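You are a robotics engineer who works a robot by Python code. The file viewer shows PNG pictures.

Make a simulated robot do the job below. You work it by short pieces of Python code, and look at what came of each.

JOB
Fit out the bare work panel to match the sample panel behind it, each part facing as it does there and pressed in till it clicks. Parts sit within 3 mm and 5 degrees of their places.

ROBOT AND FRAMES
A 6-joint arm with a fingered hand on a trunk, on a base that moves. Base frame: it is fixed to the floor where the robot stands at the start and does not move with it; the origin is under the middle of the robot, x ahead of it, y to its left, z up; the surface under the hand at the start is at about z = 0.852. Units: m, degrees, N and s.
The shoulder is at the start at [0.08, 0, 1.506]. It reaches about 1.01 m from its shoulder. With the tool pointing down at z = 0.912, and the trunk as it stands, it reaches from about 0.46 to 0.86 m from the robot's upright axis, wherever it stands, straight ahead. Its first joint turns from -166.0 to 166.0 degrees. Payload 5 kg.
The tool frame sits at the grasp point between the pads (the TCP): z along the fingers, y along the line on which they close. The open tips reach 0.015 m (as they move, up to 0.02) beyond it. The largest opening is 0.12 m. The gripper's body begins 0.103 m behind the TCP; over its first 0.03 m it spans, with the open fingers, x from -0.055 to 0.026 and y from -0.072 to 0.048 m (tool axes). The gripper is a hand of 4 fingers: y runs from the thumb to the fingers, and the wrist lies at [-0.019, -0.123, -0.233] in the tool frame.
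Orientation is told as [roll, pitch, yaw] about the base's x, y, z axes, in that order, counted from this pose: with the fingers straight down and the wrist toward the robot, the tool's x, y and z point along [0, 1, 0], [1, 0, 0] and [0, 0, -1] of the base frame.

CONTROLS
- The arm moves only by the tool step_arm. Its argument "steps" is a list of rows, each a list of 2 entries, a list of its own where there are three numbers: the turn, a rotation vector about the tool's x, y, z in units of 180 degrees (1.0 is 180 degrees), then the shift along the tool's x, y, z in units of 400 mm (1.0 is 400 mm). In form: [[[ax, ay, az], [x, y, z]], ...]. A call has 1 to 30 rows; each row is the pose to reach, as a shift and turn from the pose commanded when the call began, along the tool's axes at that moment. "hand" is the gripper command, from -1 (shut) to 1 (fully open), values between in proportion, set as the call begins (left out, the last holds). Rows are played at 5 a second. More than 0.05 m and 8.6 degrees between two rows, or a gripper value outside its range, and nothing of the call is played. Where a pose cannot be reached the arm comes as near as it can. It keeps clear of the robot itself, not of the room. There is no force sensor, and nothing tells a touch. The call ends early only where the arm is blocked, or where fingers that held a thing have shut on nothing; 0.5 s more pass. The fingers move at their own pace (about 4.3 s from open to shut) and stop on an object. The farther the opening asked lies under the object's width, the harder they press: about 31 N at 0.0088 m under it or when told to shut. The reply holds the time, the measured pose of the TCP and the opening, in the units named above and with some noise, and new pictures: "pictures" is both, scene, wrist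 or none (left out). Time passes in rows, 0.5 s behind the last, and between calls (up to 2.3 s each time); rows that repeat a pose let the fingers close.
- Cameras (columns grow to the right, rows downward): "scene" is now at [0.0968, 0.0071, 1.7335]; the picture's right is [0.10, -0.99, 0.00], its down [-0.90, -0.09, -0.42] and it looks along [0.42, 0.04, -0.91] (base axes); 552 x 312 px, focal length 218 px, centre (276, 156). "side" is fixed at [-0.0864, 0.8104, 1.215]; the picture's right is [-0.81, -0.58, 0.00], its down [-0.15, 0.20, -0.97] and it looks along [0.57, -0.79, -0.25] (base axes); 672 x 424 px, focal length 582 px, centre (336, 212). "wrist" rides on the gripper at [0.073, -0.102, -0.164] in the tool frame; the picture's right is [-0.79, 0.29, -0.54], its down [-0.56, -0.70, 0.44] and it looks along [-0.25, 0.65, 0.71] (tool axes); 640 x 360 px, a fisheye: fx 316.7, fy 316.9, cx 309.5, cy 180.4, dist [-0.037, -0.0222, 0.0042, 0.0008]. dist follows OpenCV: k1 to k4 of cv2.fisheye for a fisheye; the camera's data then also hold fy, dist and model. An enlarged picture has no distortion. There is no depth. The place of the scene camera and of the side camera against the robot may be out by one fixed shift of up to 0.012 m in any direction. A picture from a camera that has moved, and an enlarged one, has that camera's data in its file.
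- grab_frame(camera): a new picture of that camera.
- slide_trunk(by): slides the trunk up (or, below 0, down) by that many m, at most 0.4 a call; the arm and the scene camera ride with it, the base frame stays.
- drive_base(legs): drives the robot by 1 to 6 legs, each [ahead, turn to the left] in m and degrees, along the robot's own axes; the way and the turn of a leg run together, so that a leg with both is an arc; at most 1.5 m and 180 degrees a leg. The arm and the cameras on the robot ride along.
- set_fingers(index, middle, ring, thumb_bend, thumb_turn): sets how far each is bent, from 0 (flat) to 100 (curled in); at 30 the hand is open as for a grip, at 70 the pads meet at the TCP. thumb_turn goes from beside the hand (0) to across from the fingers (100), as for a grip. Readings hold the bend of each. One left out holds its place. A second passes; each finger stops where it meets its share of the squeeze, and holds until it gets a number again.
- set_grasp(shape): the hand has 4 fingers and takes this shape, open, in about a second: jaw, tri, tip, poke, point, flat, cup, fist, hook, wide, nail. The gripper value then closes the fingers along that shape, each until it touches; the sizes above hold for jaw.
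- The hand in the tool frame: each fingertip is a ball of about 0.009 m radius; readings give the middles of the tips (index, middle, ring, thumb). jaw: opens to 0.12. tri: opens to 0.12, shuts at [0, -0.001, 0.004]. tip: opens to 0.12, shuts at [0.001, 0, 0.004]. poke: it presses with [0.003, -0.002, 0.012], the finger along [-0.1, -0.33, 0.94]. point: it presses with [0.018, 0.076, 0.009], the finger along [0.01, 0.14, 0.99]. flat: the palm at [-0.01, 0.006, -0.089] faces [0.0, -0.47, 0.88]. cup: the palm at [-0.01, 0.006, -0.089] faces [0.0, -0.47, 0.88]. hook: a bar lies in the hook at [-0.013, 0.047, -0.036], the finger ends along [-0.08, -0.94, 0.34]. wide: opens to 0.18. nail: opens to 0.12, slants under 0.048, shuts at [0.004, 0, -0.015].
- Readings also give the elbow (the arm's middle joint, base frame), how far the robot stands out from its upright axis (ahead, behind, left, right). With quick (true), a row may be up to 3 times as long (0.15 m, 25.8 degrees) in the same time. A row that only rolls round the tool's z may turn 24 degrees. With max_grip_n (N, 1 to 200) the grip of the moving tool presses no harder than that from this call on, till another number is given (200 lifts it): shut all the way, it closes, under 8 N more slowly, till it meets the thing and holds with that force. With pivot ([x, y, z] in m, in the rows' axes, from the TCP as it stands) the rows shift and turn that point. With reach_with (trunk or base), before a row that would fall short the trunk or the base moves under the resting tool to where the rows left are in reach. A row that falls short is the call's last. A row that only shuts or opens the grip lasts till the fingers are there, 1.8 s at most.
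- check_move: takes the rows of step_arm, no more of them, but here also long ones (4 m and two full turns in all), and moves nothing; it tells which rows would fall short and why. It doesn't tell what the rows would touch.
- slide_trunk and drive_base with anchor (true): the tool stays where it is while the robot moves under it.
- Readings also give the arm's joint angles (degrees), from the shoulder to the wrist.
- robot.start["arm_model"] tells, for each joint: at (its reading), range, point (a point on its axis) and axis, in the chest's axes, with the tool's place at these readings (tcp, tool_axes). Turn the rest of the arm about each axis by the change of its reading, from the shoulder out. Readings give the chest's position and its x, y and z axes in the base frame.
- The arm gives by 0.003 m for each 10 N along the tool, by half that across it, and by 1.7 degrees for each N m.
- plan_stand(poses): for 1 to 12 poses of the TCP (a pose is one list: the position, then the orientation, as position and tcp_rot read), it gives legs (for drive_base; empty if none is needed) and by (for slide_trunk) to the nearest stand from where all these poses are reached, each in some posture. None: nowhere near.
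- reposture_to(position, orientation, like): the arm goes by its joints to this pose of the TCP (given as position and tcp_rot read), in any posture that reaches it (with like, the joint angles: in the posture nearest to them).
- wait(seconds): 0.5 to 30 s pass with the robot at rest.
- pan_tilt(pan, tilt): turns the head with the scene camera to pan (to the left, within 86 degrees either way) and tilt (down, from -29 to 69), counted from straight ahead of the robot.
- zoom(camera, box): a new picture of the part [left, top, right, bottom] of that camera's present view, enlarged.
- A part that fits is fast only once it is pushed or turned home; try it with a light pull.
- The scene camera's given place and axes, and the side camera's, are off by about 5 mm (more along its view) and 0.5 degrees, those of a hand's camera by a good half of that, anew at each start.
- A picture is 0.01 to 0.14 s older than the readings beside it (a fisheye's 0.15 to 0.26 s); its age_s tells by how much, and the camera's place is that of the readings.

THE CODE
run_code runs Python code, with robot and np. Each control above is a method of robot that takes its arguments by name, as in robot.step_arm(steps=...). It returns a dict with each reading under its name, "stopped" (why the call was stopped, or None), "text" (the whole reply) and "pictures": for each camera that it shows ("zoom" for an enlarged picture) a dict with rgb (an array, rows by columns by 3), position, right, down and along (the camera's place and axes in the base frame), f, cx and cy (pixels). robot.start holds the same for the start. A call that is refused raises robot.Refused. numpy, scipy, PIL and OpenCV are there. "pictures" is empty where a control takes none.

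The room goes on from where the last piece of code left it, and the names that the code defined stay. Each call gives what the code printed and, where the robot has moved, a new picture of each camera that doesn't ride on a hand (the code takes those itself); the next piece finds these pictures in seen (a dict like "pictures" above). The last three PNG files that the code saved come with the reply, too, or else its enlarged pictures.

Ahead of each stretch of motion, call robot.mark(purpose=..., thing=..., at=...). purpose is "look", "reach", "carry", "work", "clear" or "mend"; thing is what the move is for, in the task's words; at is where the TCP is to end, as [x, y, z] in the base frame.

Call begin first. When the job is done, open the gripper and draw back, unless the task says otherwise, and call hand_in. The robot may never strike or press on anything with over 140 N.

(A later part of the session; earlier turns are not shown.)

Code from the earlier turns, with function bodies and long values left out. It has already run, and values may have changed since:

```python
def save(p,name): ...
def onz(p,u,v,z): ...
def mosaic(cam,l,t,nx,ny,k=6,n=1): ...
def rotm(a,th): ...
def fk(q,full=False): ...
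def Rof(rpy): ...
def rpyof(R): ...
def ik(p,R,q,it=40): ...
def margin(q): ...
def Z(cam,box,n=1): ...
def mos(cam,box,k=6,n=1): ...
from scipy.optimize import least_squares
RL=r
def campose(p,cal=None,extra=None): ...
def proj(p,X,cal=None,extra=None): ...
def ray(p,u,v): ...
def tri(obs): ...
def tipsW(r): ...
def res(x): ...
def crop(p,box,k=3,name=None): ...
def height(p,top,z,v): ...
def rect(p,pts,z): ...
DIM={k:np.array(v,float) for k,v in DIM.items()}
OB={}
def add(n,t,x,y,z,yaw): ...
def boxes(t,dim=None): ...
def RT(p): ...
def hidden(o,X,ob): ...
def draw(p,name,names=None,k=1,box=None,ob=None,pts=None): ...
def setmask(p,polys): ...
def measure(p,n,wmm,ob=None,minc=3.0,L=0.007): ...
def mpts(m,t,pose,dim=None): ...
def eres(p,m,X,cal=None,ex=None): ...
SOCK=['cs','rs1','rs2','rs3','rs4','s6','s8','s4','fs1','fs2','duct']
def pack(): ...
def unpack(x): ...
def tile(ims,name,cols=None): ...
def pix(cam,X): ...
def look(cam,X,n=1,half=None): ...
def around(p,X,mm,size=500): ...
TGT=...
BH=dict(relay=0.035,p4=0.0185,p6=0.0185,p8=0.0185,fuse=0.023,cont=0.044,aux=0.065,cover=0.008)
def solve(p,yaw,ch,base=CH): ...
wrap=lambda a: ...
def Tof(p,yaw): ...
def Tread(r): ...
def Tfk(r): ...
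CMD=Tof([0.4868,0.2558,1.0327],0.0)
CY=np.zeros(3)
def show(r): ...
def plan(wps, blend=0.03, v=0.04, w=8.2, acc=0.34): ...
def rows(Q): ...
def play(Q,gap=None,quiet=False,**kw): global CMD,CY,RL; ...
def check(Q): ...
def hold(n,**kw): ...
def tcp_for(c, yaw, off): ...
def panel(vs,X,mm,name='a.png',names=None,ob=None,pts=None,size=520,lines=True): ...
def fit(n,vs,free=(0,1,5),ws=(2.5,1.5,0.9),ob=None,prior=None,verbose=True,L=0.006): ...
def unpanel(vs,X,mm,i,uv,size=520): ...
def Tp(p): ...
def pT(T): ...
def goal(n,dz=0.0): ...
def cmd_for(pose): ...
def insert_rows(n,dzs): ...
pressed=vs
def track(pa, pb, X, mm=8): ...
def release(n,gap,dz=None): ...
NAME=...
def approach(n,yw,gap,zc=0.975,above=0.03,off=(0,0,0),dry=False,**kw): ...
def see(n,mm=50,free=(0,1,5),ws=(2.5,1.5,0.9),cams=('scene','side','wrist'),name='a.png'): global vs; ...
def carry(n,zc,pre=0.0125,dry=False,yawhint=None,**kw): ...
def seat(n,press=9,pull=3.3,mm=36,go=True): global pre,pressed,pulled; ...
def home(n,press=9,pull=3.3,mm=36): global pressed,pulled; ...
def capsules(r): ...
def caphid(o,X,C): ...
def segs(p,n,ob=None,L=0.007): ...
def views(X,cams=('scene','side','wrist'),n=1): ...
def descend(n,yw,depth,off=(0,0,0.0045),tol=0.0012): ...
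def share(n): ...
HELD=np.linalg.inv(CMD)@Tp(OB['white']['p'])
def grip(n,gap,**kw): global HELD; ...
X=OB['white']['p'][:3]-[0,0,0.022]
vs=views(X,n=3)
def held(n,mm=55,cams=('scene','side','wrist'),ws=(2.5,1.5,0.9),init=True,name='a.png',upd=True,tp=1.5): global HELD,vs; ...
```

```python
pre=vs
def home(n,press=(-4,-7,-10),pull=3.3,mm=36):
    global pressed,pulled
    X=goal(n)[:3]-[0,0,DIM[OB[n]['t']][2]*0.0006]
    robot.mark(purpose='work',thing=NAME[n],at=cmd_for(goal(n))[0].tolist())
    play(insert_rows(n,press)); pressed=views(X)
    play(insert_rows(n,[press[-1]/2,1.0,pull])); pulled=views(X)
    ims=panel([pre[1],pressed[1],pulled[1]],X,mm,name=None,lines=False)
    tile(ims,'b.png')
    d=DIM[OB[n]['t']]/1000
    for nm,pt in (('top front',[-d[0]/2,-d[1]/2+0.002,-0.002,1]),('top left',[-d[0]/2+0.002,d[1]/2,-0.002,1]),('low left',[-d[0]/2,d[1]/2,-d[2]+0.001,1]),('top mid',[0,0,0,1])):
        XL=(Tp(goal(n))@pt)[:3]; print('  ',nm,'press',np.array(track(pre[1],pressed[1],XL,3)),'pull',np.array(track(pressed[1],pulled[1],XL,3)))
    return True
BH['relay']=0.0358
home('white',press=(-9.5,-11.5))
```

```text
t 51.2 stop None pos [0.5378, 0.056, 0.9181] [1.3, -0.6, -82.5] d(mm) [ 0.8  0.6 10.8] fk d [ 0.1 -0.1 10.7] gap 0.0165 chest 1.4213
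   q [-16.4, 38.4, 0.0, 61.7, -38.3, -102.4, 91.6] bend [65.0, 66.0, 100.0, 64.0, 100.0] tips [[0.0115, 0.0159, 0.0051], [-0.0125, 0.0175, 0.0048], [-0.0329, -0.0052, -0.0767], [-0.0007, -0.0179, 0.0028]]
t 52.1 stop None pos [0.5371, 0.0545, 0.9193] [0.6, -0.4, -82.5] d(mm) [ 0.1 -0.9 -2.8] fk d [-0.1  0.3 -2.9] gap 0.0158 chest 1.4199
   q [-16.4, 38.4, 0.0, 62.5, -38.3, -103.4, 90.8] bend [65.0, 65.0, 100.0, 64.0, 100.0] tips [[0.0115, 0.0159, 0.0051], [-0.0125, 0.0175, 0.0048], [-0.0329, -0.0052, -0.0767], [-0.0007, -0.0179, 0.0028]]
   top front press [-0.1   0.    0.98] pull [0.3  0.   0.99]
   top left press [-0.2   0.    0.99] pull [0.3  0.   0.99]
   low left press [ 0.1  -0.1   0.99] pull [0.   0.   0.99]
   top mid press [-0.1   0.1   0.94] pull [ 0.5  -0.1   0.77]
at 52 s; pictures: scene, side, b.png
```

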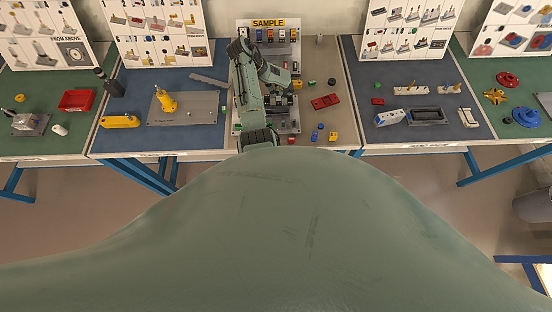

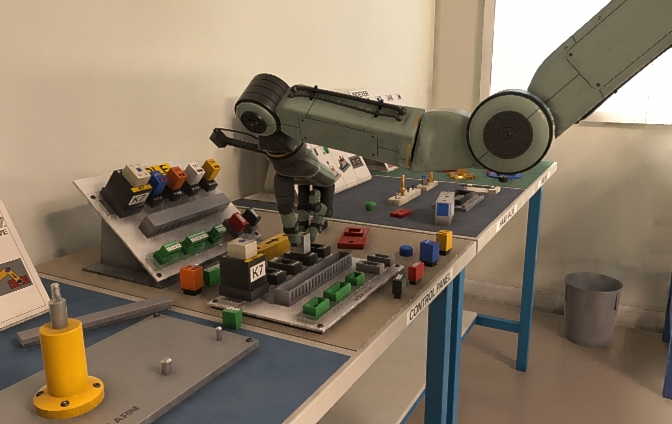

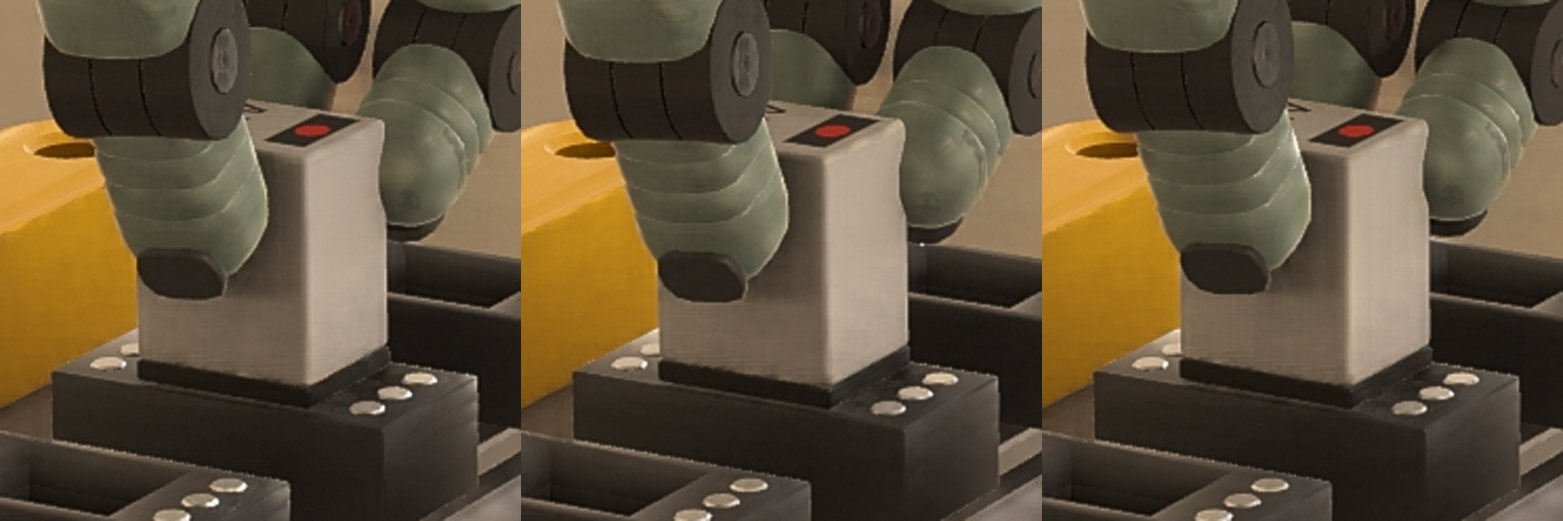

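```python
OB['white']['p']=goal('white')
release('white',0.032)
p=CMD[:3,3].copy()
play(plan([([p[0],p[1],0.955],-82.5),([p[0]+0.008,p[1]+0.018,0.978],-73)],blend=0.015))
robot.mark(purpose='reach',thing=NAME['orange'],at=(OB['orange']['p'][:3]-[0,0,0.004]).tolist())
RL=robot.set_grasp(shape='tip'); show(RL)
O=OB['orange']['p']; g=tcp_for([O[0],O[1],O[2]+0.03],O[5],[0.0005,0,0])
Q=plan([([g[0],g[1],0.976],O[5]),(g,O[5])],blend=0.02)
if 'every row' in check(Q)['text']:
    play(Q,gap=0.042); see('orange',mm=70)
```

```text
t 54.9 stop None pos [0.5448, 0.0723, 0.9784] [0.1, 0.1, -73.1] d(mm) [-0.2 -1.1  0.4] fk d [-0.3 -1.5  0.6] gap 0.0344 chest 1.4198
   q [-17.3, 39.2, 0.0, 71.3, -38.8, -106.4, 77.7] bend [59.0, 60.0, 95.0, 58.0, 100.0] tips [[0.0114, 0.0249, 0.005], [-0.0115, 0.024, 0.0041], [-0.0327, -0.0075, -0.0662], [0.0006, -0.027, 0.0028]]
t 55.8 stop None pos [0.5451, 0.0727, 0.9783] [0.1, 0.1, -73.3] d(mm) [ 0.1 -0.7  0.3] fk d [-0.8 -1.6 -0.6] gap 0.1198 chest 1.4198
   q [-17.3, 39.2, 0.0, 71.1, -38.8, -106.4, 77.9] bend [31.0, 91.0, 95.0, 30.0, 98.0] tips [[0.0011, 0.0681, 0.004], [-0.0119, -0.005, -0.0524], [-0.0327, -0.0075, -0.0662], [0.0001, -0.0686, 0.003]]
check: 14 rows; every row is in reach
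fingertips at the last pose, as now bent (base frame): [[0.681, 0.248, 0.921], [0.612, 0.221, 0.977], [0.613, 0.2, 0.991], [0.547, 0.22, 0.923]]
t 59.1 stop None pos [0.6142, 0.234, 0.9242] [0.0, -0.2, 11.2] d(mm) [-0.5 -0.3 -0.5] fk d [-0.7 -0.8 -0.2] gap 0.0431 chest 1.4198
   q [-17.7, 39.2, 0.0, 62.1, -4.3, -64.5, 7.0] bend [55.0, 93.0, 95.0, 55.0, 100.0] tips [[-0.0004, 0.031, 0.0052], [-0.0119, -0.0057, -0.0562], [-0.0327, -0.0082, -0.0655], [-0.0003, -0.0321, 0.0034]]
orange [0.6148 0.2345 0.8947 0.     0.     9.6871] n [('scene', 15), ('side', 53), ('wrist', 25)] med 0.64 sd [0.15 0.11 0.52] chg [ 0.2 -0.3  0.   0.   0.  -1.6]
  tips in part frame (mm) [[30.3, 0.1, 24.4], [-6.3, -12.4, 85.7], [-32.8, -1.5, 26.0]]
at 59 s; pictures: scene, side, a.png
```

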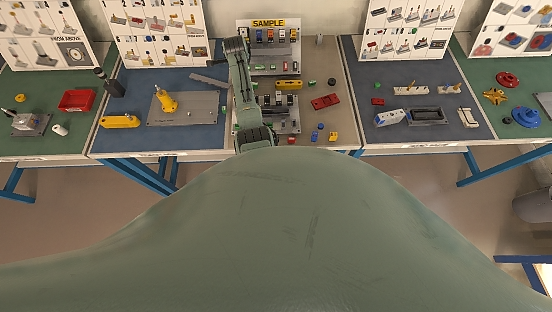

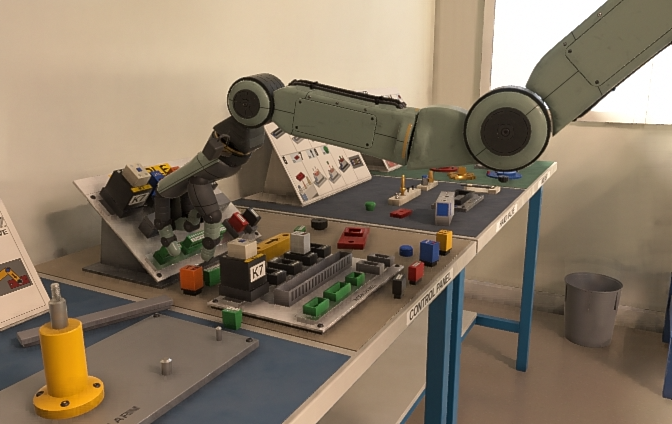

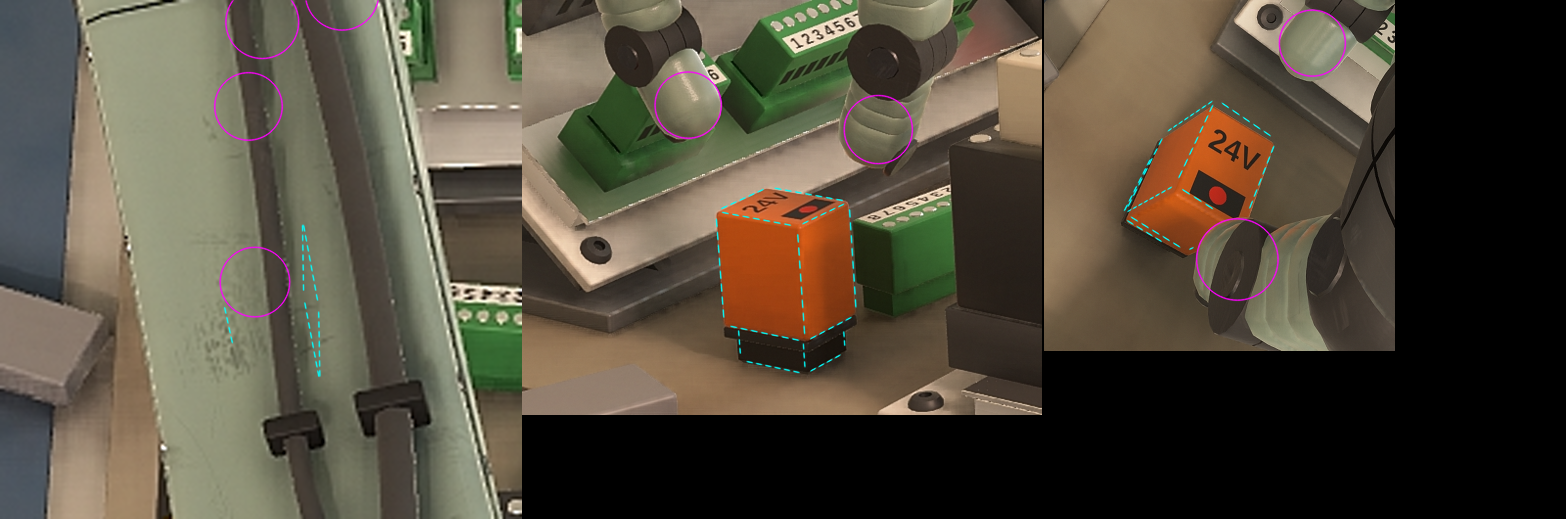

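```python
_caps=capsules
def capsules(r):
    C=_caps(r); T,ps,axs=fk(np.array(r['joint angles']),True); ps=ps@np.array(r['chest axes'])+np.array(r['chest position'])
    e,w=ps[2],ps[4]; m=(e+w)/2
    return C+[(ps[1],e,0.06),(e,m,0.055),(m,w,0.045),(w,C[-1][1],0.045)]
def refit_view(p,names=None,ws=(1.8,1.0)):
    names=names or SOCK; p['ex']=np.zeros(6)
    for w in ws:
        ms={n:m for n in names for m in [measure(p,n,w,L=0.005)] if len(m)}
        if sum(map(len,ms.values()))<12: return
        X=np.concatenate([mpts(m,OB[n]['t'],OB[n]['p']) for n,m in ms.items()]); m=np.concatenate(list(ms.values()))
        s_=least_squares(lambda x:np.r_[eres(p,m,X,None,x)*0.6,x[:3]/0.002,x[3:]/0.0008],p['ex'],x_scale=0.001,loss='soft_l1'); p['ex']=s_.x
    p['w']=0.8; print('  wrist refit',len(m),(p['ex']*1000).round(1))
OB['orange']['p'][5]=10.8; OB['orange']['p'][:2]=[0.6147,0.2347]
if descend('orange',10.8,0.010,off=(-0.0005,-0.0008,0.0045)): grip('orange',0.014)
```

```text
t 60.3 stop None pos [0.6166, 0.2352, 0.8896] [-0.2, 0.1, 10.8] d(mm) [ 1.2 -0.1  0.4] fk d [ 0.  -0.6 -0. ] gap 0.0431 chest 1.4198
   q [-17.9, 39.3, 0.0, 56.0, -5.1, -58.6, 8.3] bend [55.0, 93.0, 95.0, 55.0, 100.0] tips [[-0.0004, 0.031, 0.0052], [-0.0119, -0.0057, -0.0562], [-0.0327, -0.0082, -0.0655], [-0.0003, -0.0321, 0.0034]]
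orange [ 0.6146  0.2348  0.8947  0.      0.     12.4358] n [('side', 49), ('wrist', 35)] med 0.34 sd [0.13 0.09 0.61] chg [-0.1  0.1  0.   0.   0.   1.6]
  tips in part frame (mm) [[33.1, -1.3, -10.3], [-3.8, -11.5, 51.2], [-30.0, 0.6, -8.4]]
  inlier share 0.64 42
t 61.6 stop None pos [0.6166, 0.2352, 0.8897] [-0.2, 0.0, 10.8] d(mm) [ 1.2 -0.1  0.5] fk d [-0.9 -0.9 -1.3] gap 0.0215 chest 1.4198
   q [-17.9, 39.2, 0.0, 56.0, -5.1, -58.6, 8.3] bend [63.0, 97.0, 98.0, 61.0, 100.0] tips [[0.0029, 0.0183, 0.0052], [-0.0128, -0.0043, -0.0616], [-0.0337, -0.0076, -0.0715], [-0.0014, -0.0213, 0.003]]
orange [ 0.6147  0.2351  0.8947  0.      0.     19.3338] n [('side', 45), ('wrist', 32)] med 0.69 sd [0.16 0.13 0.5 ] chg [0.2 0.3 0.  0.  0.  6.9]
  tips in part frame (mm) [[20.3, -0.4, -10.2], [-4.3, -12.3, 56.7], [-19.5, 1.3, -8.0]]
at 62 s; pictures: scene, side, a.png
```

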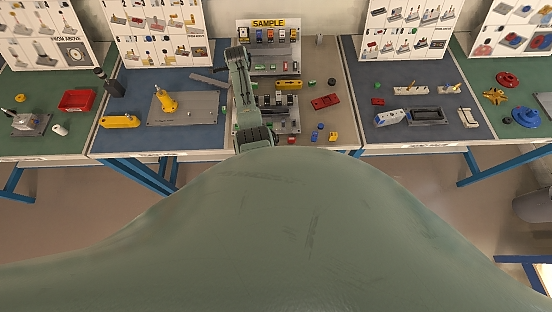

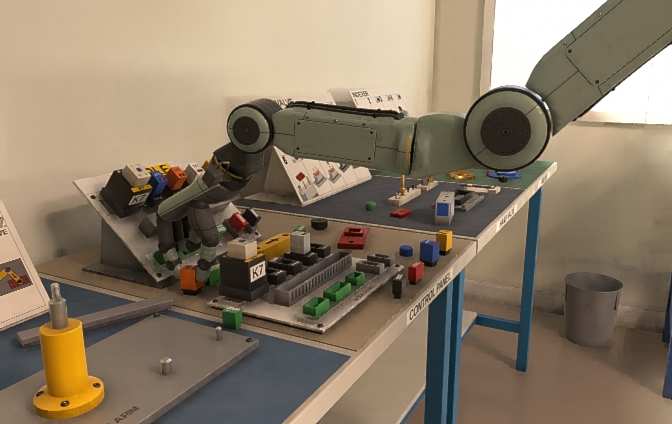

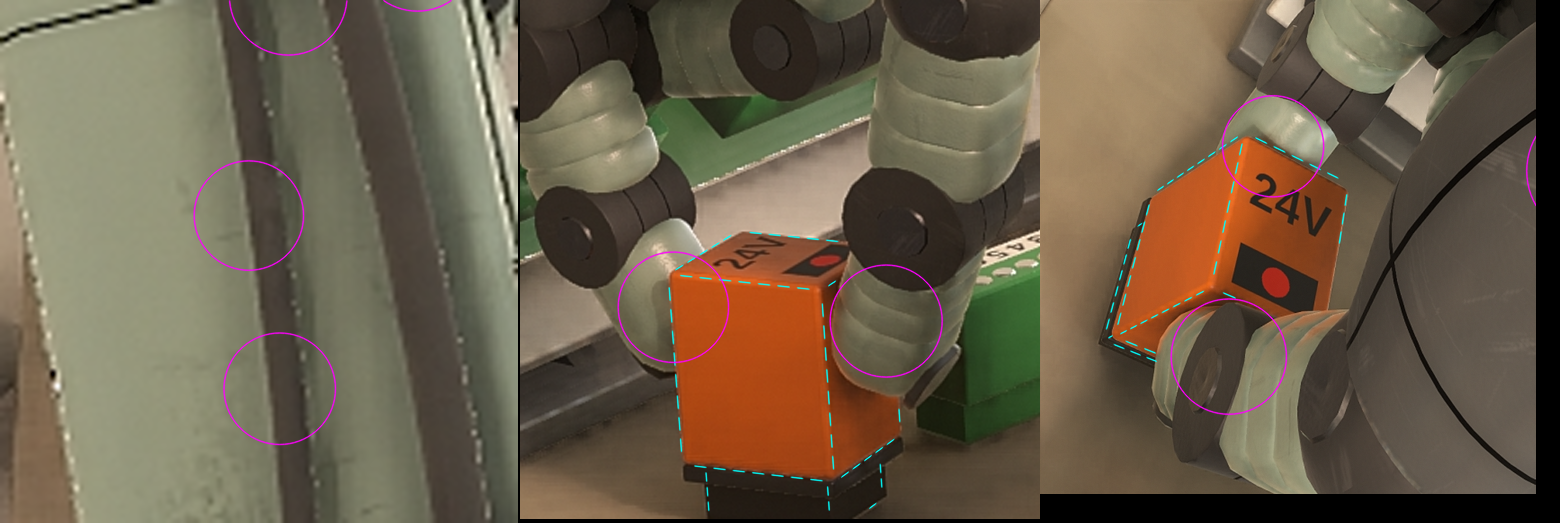

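```python
def carry(n,zc,pre=0.013,dry=False,via=None,lift=0.07,**kw):
    e,ey=cmd_for(goal(n,pre)); p=CMD[:3,3].copy()
    wp=[([p[0],p[1],min(zc,p[2]+lift)],CY)]+([([via[0],via[1],zc],CY[2]+via[2]*(ey[2]-CY[2]))] if via else [])+[([e[0],e[1],zc],ey[2]),(e+[0,0,0.001],ey[2])]
    Q=plan(wp,blend=0.025); Q=np.r_[Q,[np.r_[e,0,0,ey[2]]]]
    c=check(Q)
    if dry or ('every row is in reach' not in c['text'] and not kw): return None
    robot.mark(purpose='carry',thing=NAME[n],at=(e-[0,0,pre]).tolist())
    return play(Q,**kw)
def held(n,mm=45,cams=('scene','side','wrist'),ws=(2.5,1.5,0.9),init=True,name='a.png',upd=True,tp=2):
    global vs,HELD
    if init:
        OB[n]['p']=pT(CMD@HELD)
        dz=(RL['position'][2]+Tfk(RL)[2,3])/2-CMD[2,3]
        if not upd: OB[n]['p'][2]+=dz
    X=OB[n]['p'][:3]-[0,0,DIM[OB[n]['t']][2]*0.0006]; vs=views(X,cams)
    for p in vs:
        if p['cam']=='wrist':
            p['w']=0.4; big=look('wrist',X,half=(120,100)); big['caps']=p['caps']; refit_view(big)
            if 'w' in big: p['ex']=big['ex']; p['w']=0.8
    fit(n,vs,free=range(6),ws=ws,prior=[0.005,0.005,0.002,tp,tp,5])
    d=OB[n]['p']-goal(n); d[5]=wrap(d[5]); dd=DIM[OB[n]['t']]; ft=(Tp(OB[n]['p'])@[0,0,-(dd[2]+dd[5])/1000,1])[:2]-goal(n)[:2]
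    print('  vs goal: top',(d[:3]*1000).round(1),'ang',d[3:].round(1),'foot xy',(ft*1000).round(1))
    if upd: HELD=np.linalg.inv(CMD)@Tp(OB[n]['p'])
    panel(vs,X,mm,names=[n,TGT[n]],name=name)
if carry('orange',0.953,via=(0.603,0.135,0.6)): held('orange')
```

```text
check: 10 rows; every row is in reach
fingertips at the last pose, as now bent (base frame): [[0.55, 0.107, 0.923], [0.527, 0.093, 0.99], [0.523, 0.072, 1.0], [0.511, 0.104, 0.925]]
t 64.1 stop None pos [0.5324, 0.1055, 0.9285] [-0.2, 0.1, -1.1] d(mm) [0.3 0.4 0.4] fk d [-0.7 -1.3 -0. ] gap 0.022 chest 1.4198
   q [-9.8, 22.3, 0.0, 91.7, -6.8, -77.5, 10.1] bend [63.0, 100.0, 100.0, 61.0, 100.0] tips [[0.0011, 0.0183, 0.0048], [-0.0121, -0.0028, -0.07], [-0.0333, -0.0048, -0.0776], [0.0041, -0.0219, 0.0031]]
  wrist refit 169 [-0.5 -0.4  0.3 -0.8 -0.4  0.4]
orange [ 0.5307  0.1048  0.9341  3.7742  0.4068 -5.3512] n [('side', 37), ('wrist', 18)] med 0.45 sd [0.24 0.33 0.15 0.42 0.55 1.21] chg [ -0.7  -0.3   0.5   3.8   0.4 -12.9]
  vs goal: top [-0.7 -0.3 13.5] ang [  3.8   0.4 -12.9] foot xy [-0.7  2.6]
at 64 s; pictures: scene, side, a.png
```

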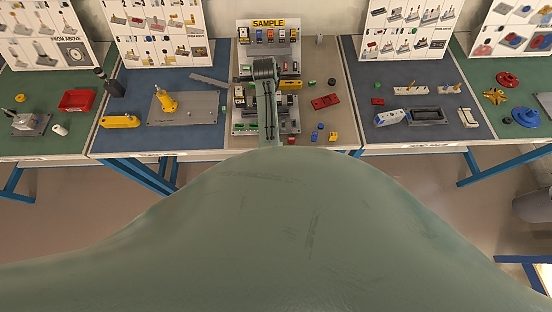

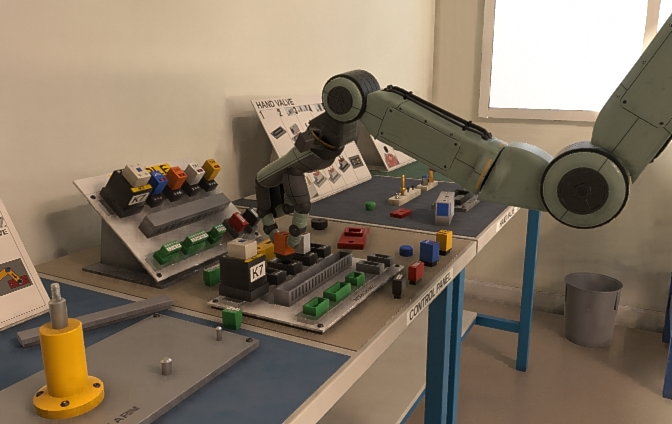

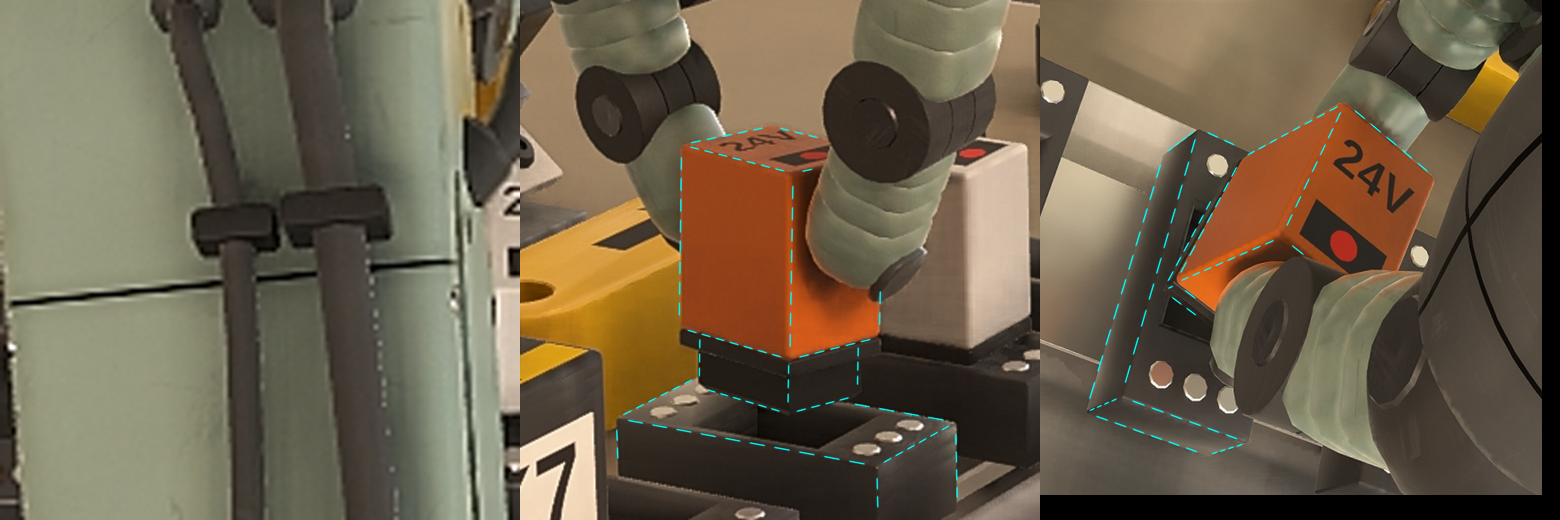

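```python
for i in range(2):
    RL=robot.wait(seconds=0.5); show(RL); held('orange',tp=4,name='ab'[i]+'.png')
```

```text
t 64.6 stop None pos [0.5326, 0.1056, 0.9286] [-0.2, 0.1, -1.1] d(mm) [0.5 0.5 0.5] fk d [-0.9 -1.3 -0.9] gap 0.0224 chest 1.4198
   q [-9.8, 22.3, 0.0, 91.6, -6.8, -77.5, 10.1] bend [63.0, 100.0, 100.0, 61.0, 100.0] tips [[0.0006, 0.0193, 0.0049], [-0.0121, -0.0028, -0.07], [-0.0333, -0.0048, -0.0776], [0.0009, -0.0207, 0.0032]]
  wrist refit 171 [-0.5 -0.3  0.1 -1.  -0.1  0.8]
orange [ 0.531   0.1042  0.9345  3.158   0.885  -3.19  ] n [('side', 44), ('wrist', 33)] med 0.39 sd [0.19 0.2  0.11 0.33 0.34 0.5 ] chg [ 0.3 -0.5  0.4 -0.6  0.5  2.2]
  vs goal: top [-0.4 -0.8 13.9] ang [  3.2   0.9 -10.7] foot xy [-0.9  1.6]
t 65.1 stop None pos [0.5327, 0.1056, 0.9286] [-0.2, 0.1, -1.1] d(mm) [0.6 0.5 0.5] fk d [-0.7 -1.3 -0.2] gap 0.0217 chest 1.4198
   q [-9.8, 22.3, 0.0, 91.7, -6.8, -77.5, 10.1] bend [63.0, 100.0, 100.0, 61.0, 100.0] tips [[0.0006, 0.0193, 0.0049], [-0.0121, -0.0028, -0.07], [-0.0333, -0.0048, -0.0776], [-0.0019, -0.0211, 0.0019]]
  wrist refit 168 [-0.4 -0.1  0.1 -1.  -0.2  0.8]
orange [0.5311 0.1044 0.935  1.5501 1.6132 7.1934] n [('side', 46), ('wrist', 34)] med 0.82 sd [0.25 0.27 0.14 0.44 0.31 0.66] chg [ 0.1  0.1  0.5 -1.6  0.7 10.4]
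  vs goal: top [-0.3 -0.7 14.4] ang [ 1.6  1.6 -0.3] foot xy [-1.6  0.4]
at 65 s; pictures: scene, side, a.png, b.png
```

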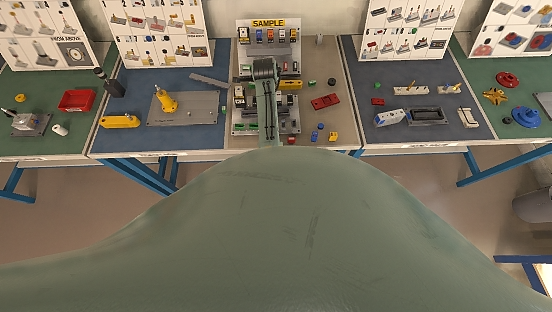

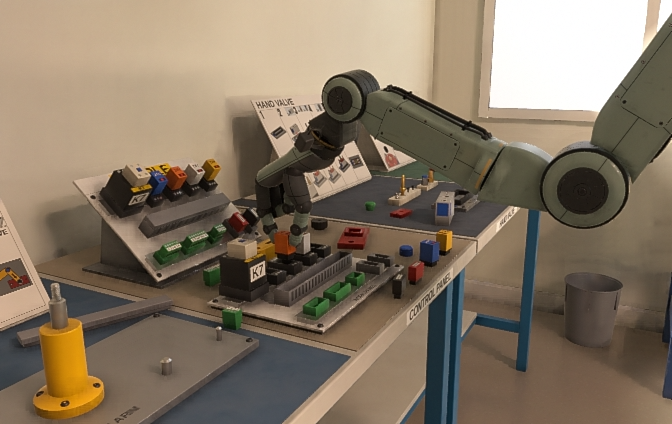

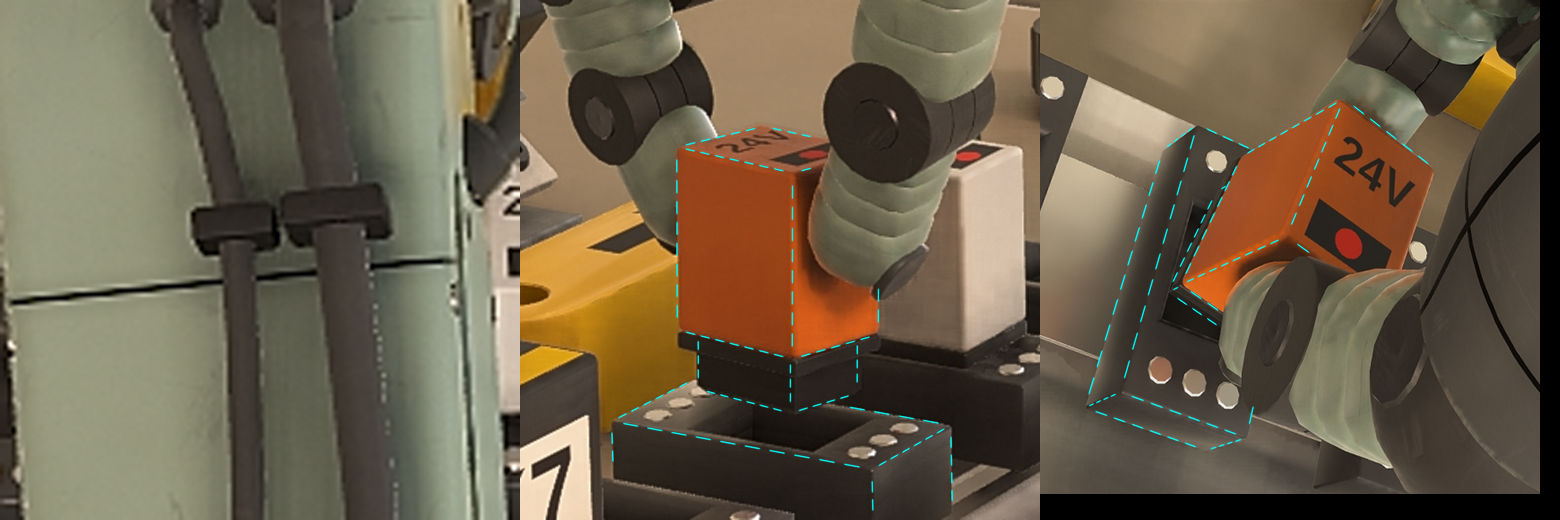

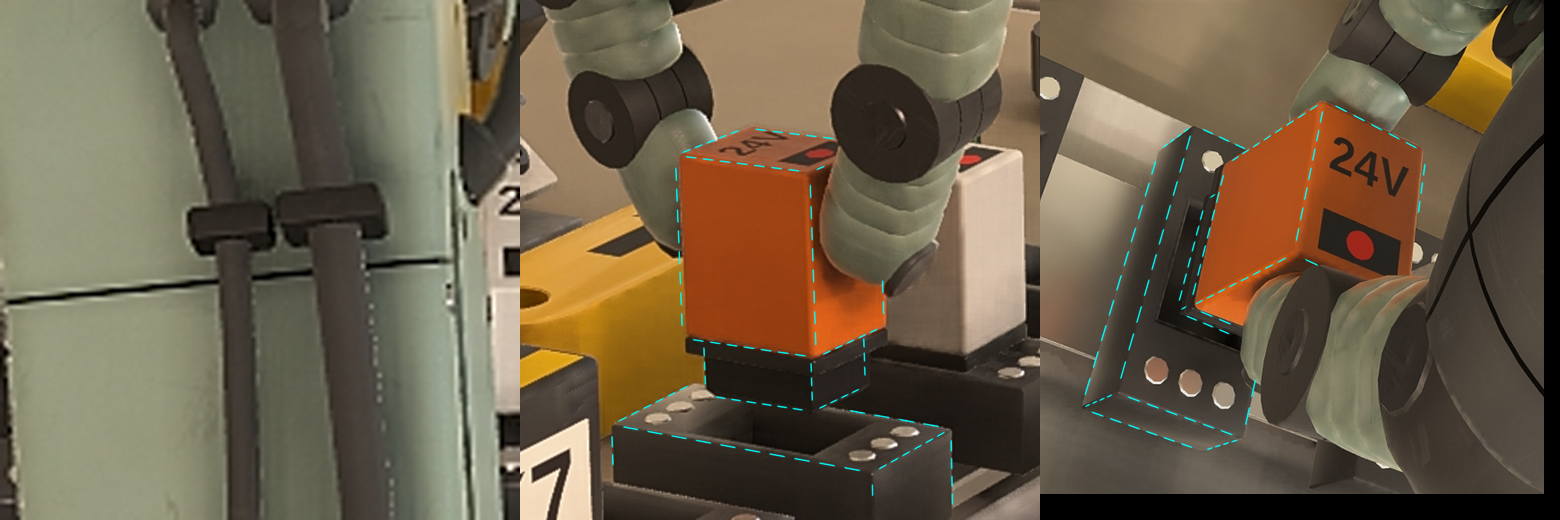

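```python
hold(3,max_grip_n=10); held('orange',tp=4,name='a.png')
RL=robot.wait(seconds=0.7); show(RL); held('orange',tp=4,name='b.png')
```

```text
t 66.1 stop None pos [0.5327, 0.1056, 0.9286] [-0.2, 0.1, -1.1] d(mm) [0.6 0.5 0.5] fk d [-0.6 -1.3 -0.2] gap 0.0228 chest 1.4198
   q [-9.8, 22.3, 0.0, 91.7, -6.8, -77.5, 10.1] bend [63.0, 100.0, 100.0, 61.0, 100.0] tips [[0.0006, 0.0193, 0.0049], [-0.0121, -0.0028, -0.07], [-0.0333, -0.0048, -0.0776], [0.0016, -0.0224, 0.0034]]
  wrist refit 168 [-0.4 -0.4  0.2 -0.9 -0.2  0.7]
orange [ 0.5304  0.1039  0.9338  2.8927 -0.6719  1.355 ] n [('side', 40), ('wrist', 21)] med 0.54 sd [0.25 0.33 0.15 0.38 0.46 1.14] chg [-0.7 -0.4 -1.2  1.3 -2.3 -5.8]
  vs goal: top [-0.9 -1.1 13.2] ang [ 2.9 -0.7 -6.1] foot xy [-0.5  1.1]
t 66.8 stop None pos [0.5327, 0.1056, 0.9286] [-0.2, 0.1, -1.1] d(mm) [0.6 0.5 0.5] fk d [-0.6 -1.3 -0.2] gap 0.0229 chest 1.4198
   q [-9.8, 22.3, 0.0, 91.7, -6.8, -77.5, 10.1] bend [62.0, 100.0, 100.0, 61.0, 100.0] tips [[0.0017, 0.0192, 0.0043], [-0.0121, -0.0028, -0.07], [-0.0333, -0.0048, -0.0776], [0.0016, -0.0224, 0.0034]]
  wrist refit 170 [-0.4 -0.4  0.1 -0.9 -0.2  0.7]
orange [ 0.531   0.104   0.9338  2.9614  0.8218 -0.4479] n [('side', 45), ('wrist', 29)] med 0.54 sd [0.24 0.24 0.12 0.39 0.41 0.48] chg [ 0.6  0.1 -0.1  0.1  1.5 -1.8]
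  vs goal: top [-0.3 -1.  13.1] ang [ 3.   0.8 -7.9] foot xy [-0.9  1.2]
at 67 s; pictures: scene, side, a.png, b.png
```

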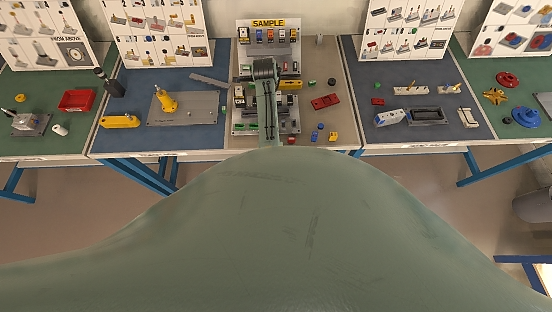

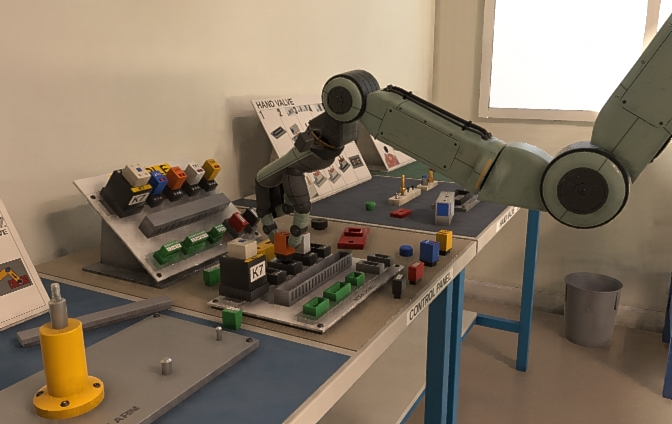

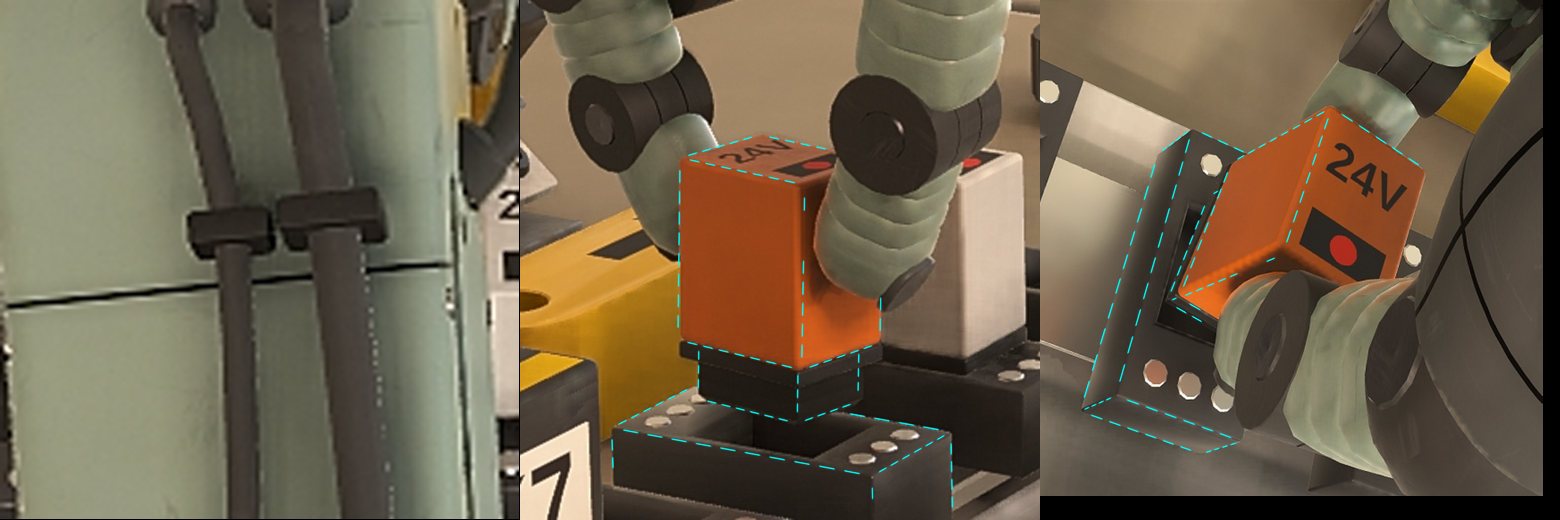

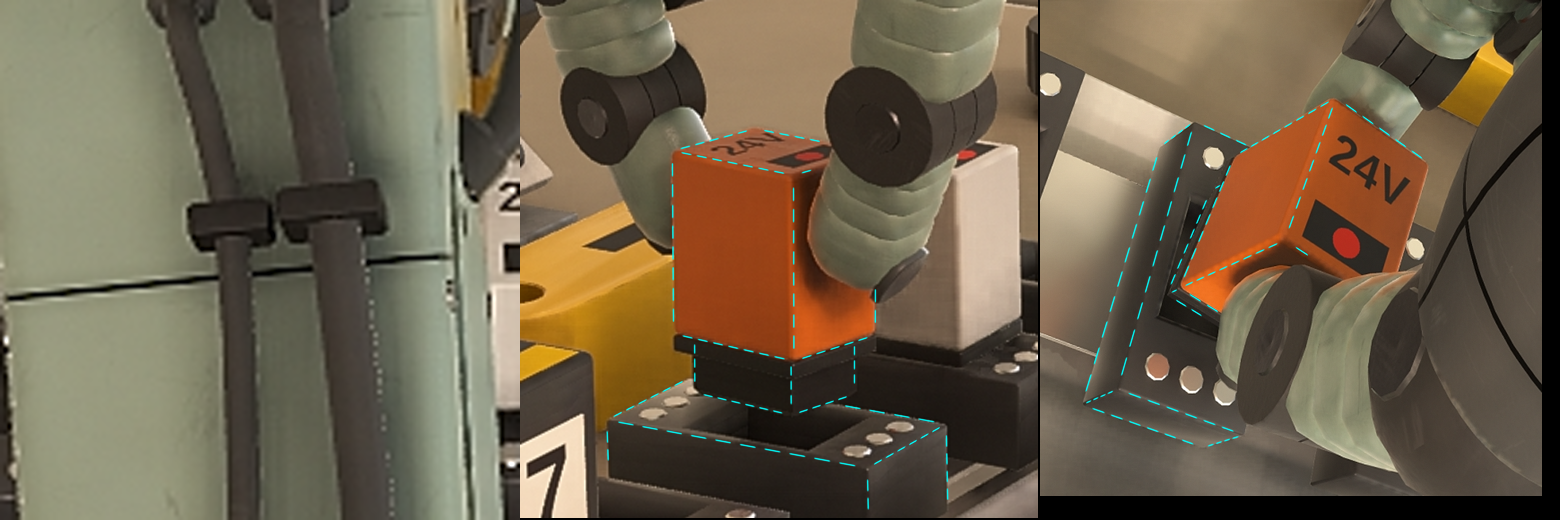

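```python
a=np.r_[CMD[:3,3],CY]; b=insert_rows('orange',[10.5])[0]
robot.mark(purpose='carry',thing=NAME['orange'],at=cmd_for(goal('orange'))[0].tolist())
play([a+(b-a)*0.55,a+(b-a)*0.95,b]); held('orange',tp=3)
```

```text
t 67.6 stop None pos [0.5312, 0.105, 0.925] [-3.0, -0.9, 7.0] d(mm) [-1.1 -1.  -0.5] fk d [-1.5 -1.1 -0.4] gap 0.0233 chest 1.4198
   q [-9.2, 21.8, 0.0, 91.8, -3.7, -75.8, 0.8] bend [62.0, 100.0, 100.0, 61.0, 100.0] tips [[0.0017, 0.0192, 0.0043], [-0.0121, -0.0028, -0.07], [-0.0333, -0.0048, -0.0776], [0.0016, -0.0224, 0.0034]]
  wrist refit 175 [-0.   0.6 10.6 -0.3 -0.7  0.4]
orange [0.5308 0.1055 0.9317 0.0311 0.4097 8.128 ] n [('side', 47), ('wrist', 33)] med 0.74 sd [0.23 0.24 0.13 0.41 0.51 0.64] chg [-0.5  0.5  0.6  0.   0.4  0.6]
  vs goal: top [-0.5  0.5 11.1] ang [0.  0.4 0.6] foot xy [-0.8  0.5]
at 68 s; pictures: scene, side, a.png
```

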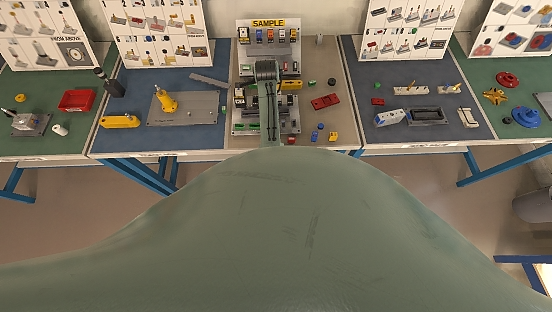

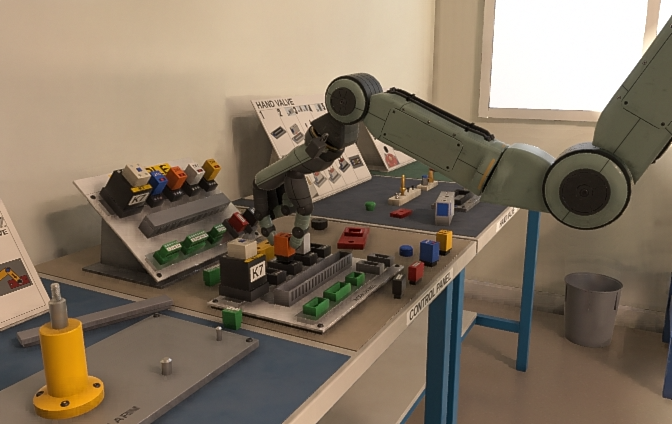

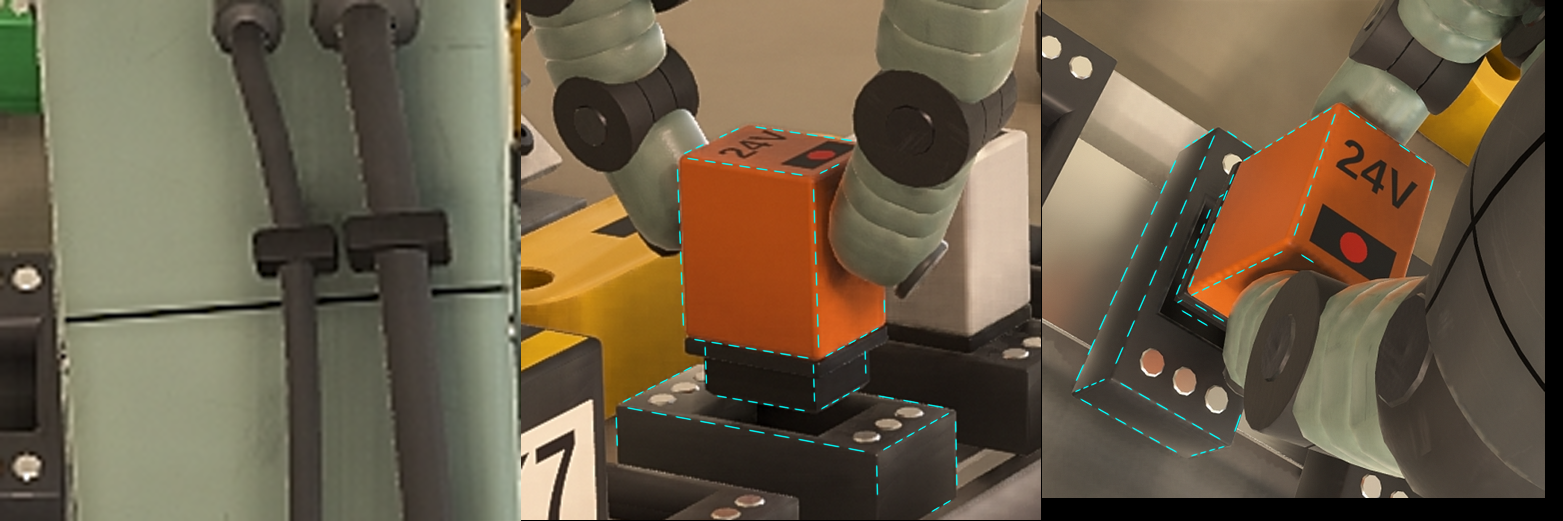

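```python
po=(OB['orange']['p']+goal('orange',0.0105))/2; HELD=np.linalg.inv(CMD)@Tp(po)
play(insert_rows('orange',[8,5,2.5])); held('orange',upd=False); pre=vs
```

```text
t 68.4 stop None pos [0.5323, 0.1049, 0.92] [-3.0, -1.0, 6.6] d(mm) [-0.3 -0.8  2.8] fk d [-0.5 -1.1  2.4] gap 0.0241 chest 1.4203
   q [-9.3, 21.7, 0.0, 90.8, -4.1, -74.7, 1.5] bend [63.0, 100.0, 100.0, 61.0, 100.0] tips [[0.0017, 0.0192, 0.0043], [-0.0121, -0.0028, -0.07], [-0.0333, -0.0048, -0.0776], [0.0016, -0.0224, 0.0034]]
  wrist refit 173 [ 0.2  0.5  1.4  1.3 -0.3 -0.5]
orange [ 0.5316  0.1053  0.9265 -0.3187  0.4282  7.5453] n [('side', 37), ('wrist', 27)] med 0.42 sd [0.21 0.21 0.13 0.39 0.39 0.43] chg [ 0.3  0.3  0.8 -0.3  0.4  0. ]
  vs goal: top [0.3 0.3 5.8] ang [-0.3  0.4  0. ] foot xy [-0. -0.]
at 68 s; pictures: scene, side, a.png
```

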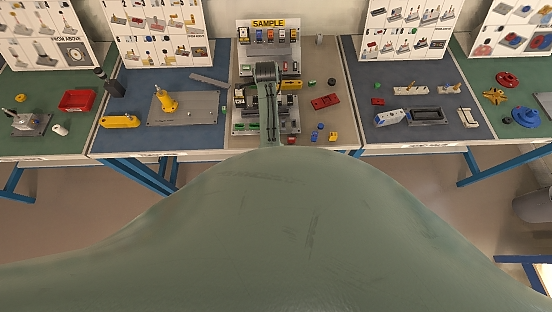

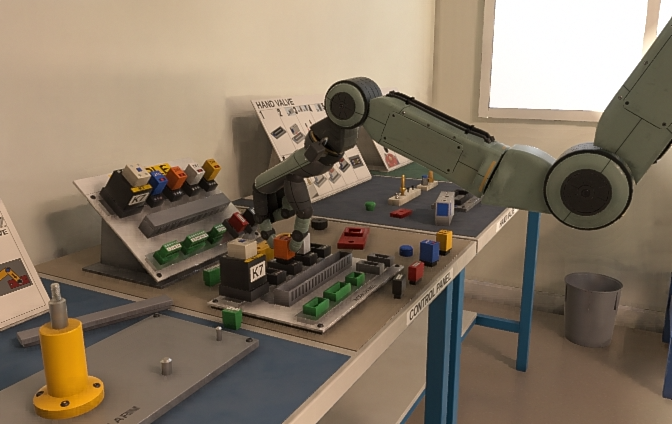

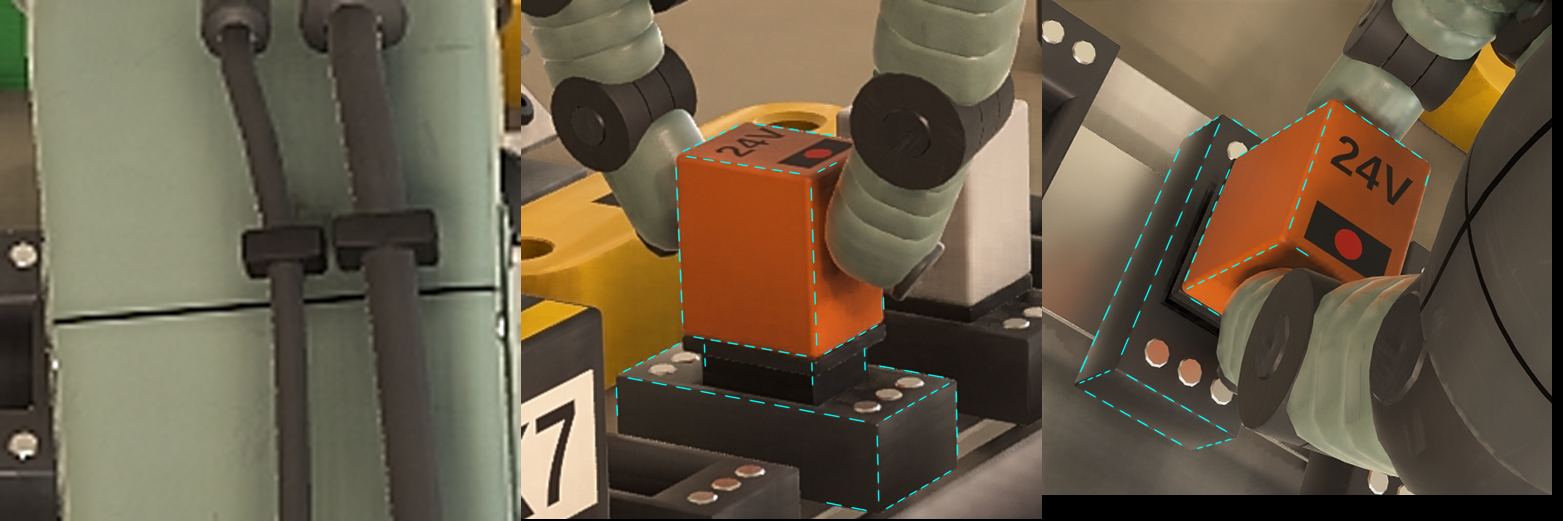

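```python
robot.mark(purpose='work',thing=NAME['orange'],at=cmd_for(goal('orange'))[0].tolist())
play(insert_rows('orange',[1.5,-1,-3.5,-6]),max_grip_n=22); held('orange',upd=False); pre=vs
```

```text
t 69.7 stop None pos [0.5325, 0.1049, 0.9147] [-2.9, -1.4, 6.4] d(mm) [-0.1 -0.8  6. ] fk d [ 0.7 -2.3  6.7] gap 0.0234 chest 1.4207
   q [-9.3, 21.4, 0.0, 90.3, -4.3, -73.6, 1.7] bend [63.0, 100.0, 100.0, 61.0, 100.0] tips [[0.0042, 0.0188, 0.0048], [-0.0121, -0.0028, -0.07], [-0.0333, -0.0056, -0.0774], [0.0003, -0.0223, 0.0024]]
  wrist refit 175 [-0.5  0.5  0.6  0.6 -0.3 -1.2]
orange [ 0.5323  0.1056  0.9221 -0.9249  1.3316 10.2391] n [('side', 35), ('wrist', 27)] med 0.5 sd [0.21 0.2  0.12 0.41 0.4  0.44] chg [ 0.9  0.6  1.1 -0.9  1.3  2.7]
  vs goal: top [0.9 0.6 1.4] ang [-0.9  1.3  2.7] foot xy [ 0.1 -0.3]
at 70 s; pictures: scene, side, a.png
```

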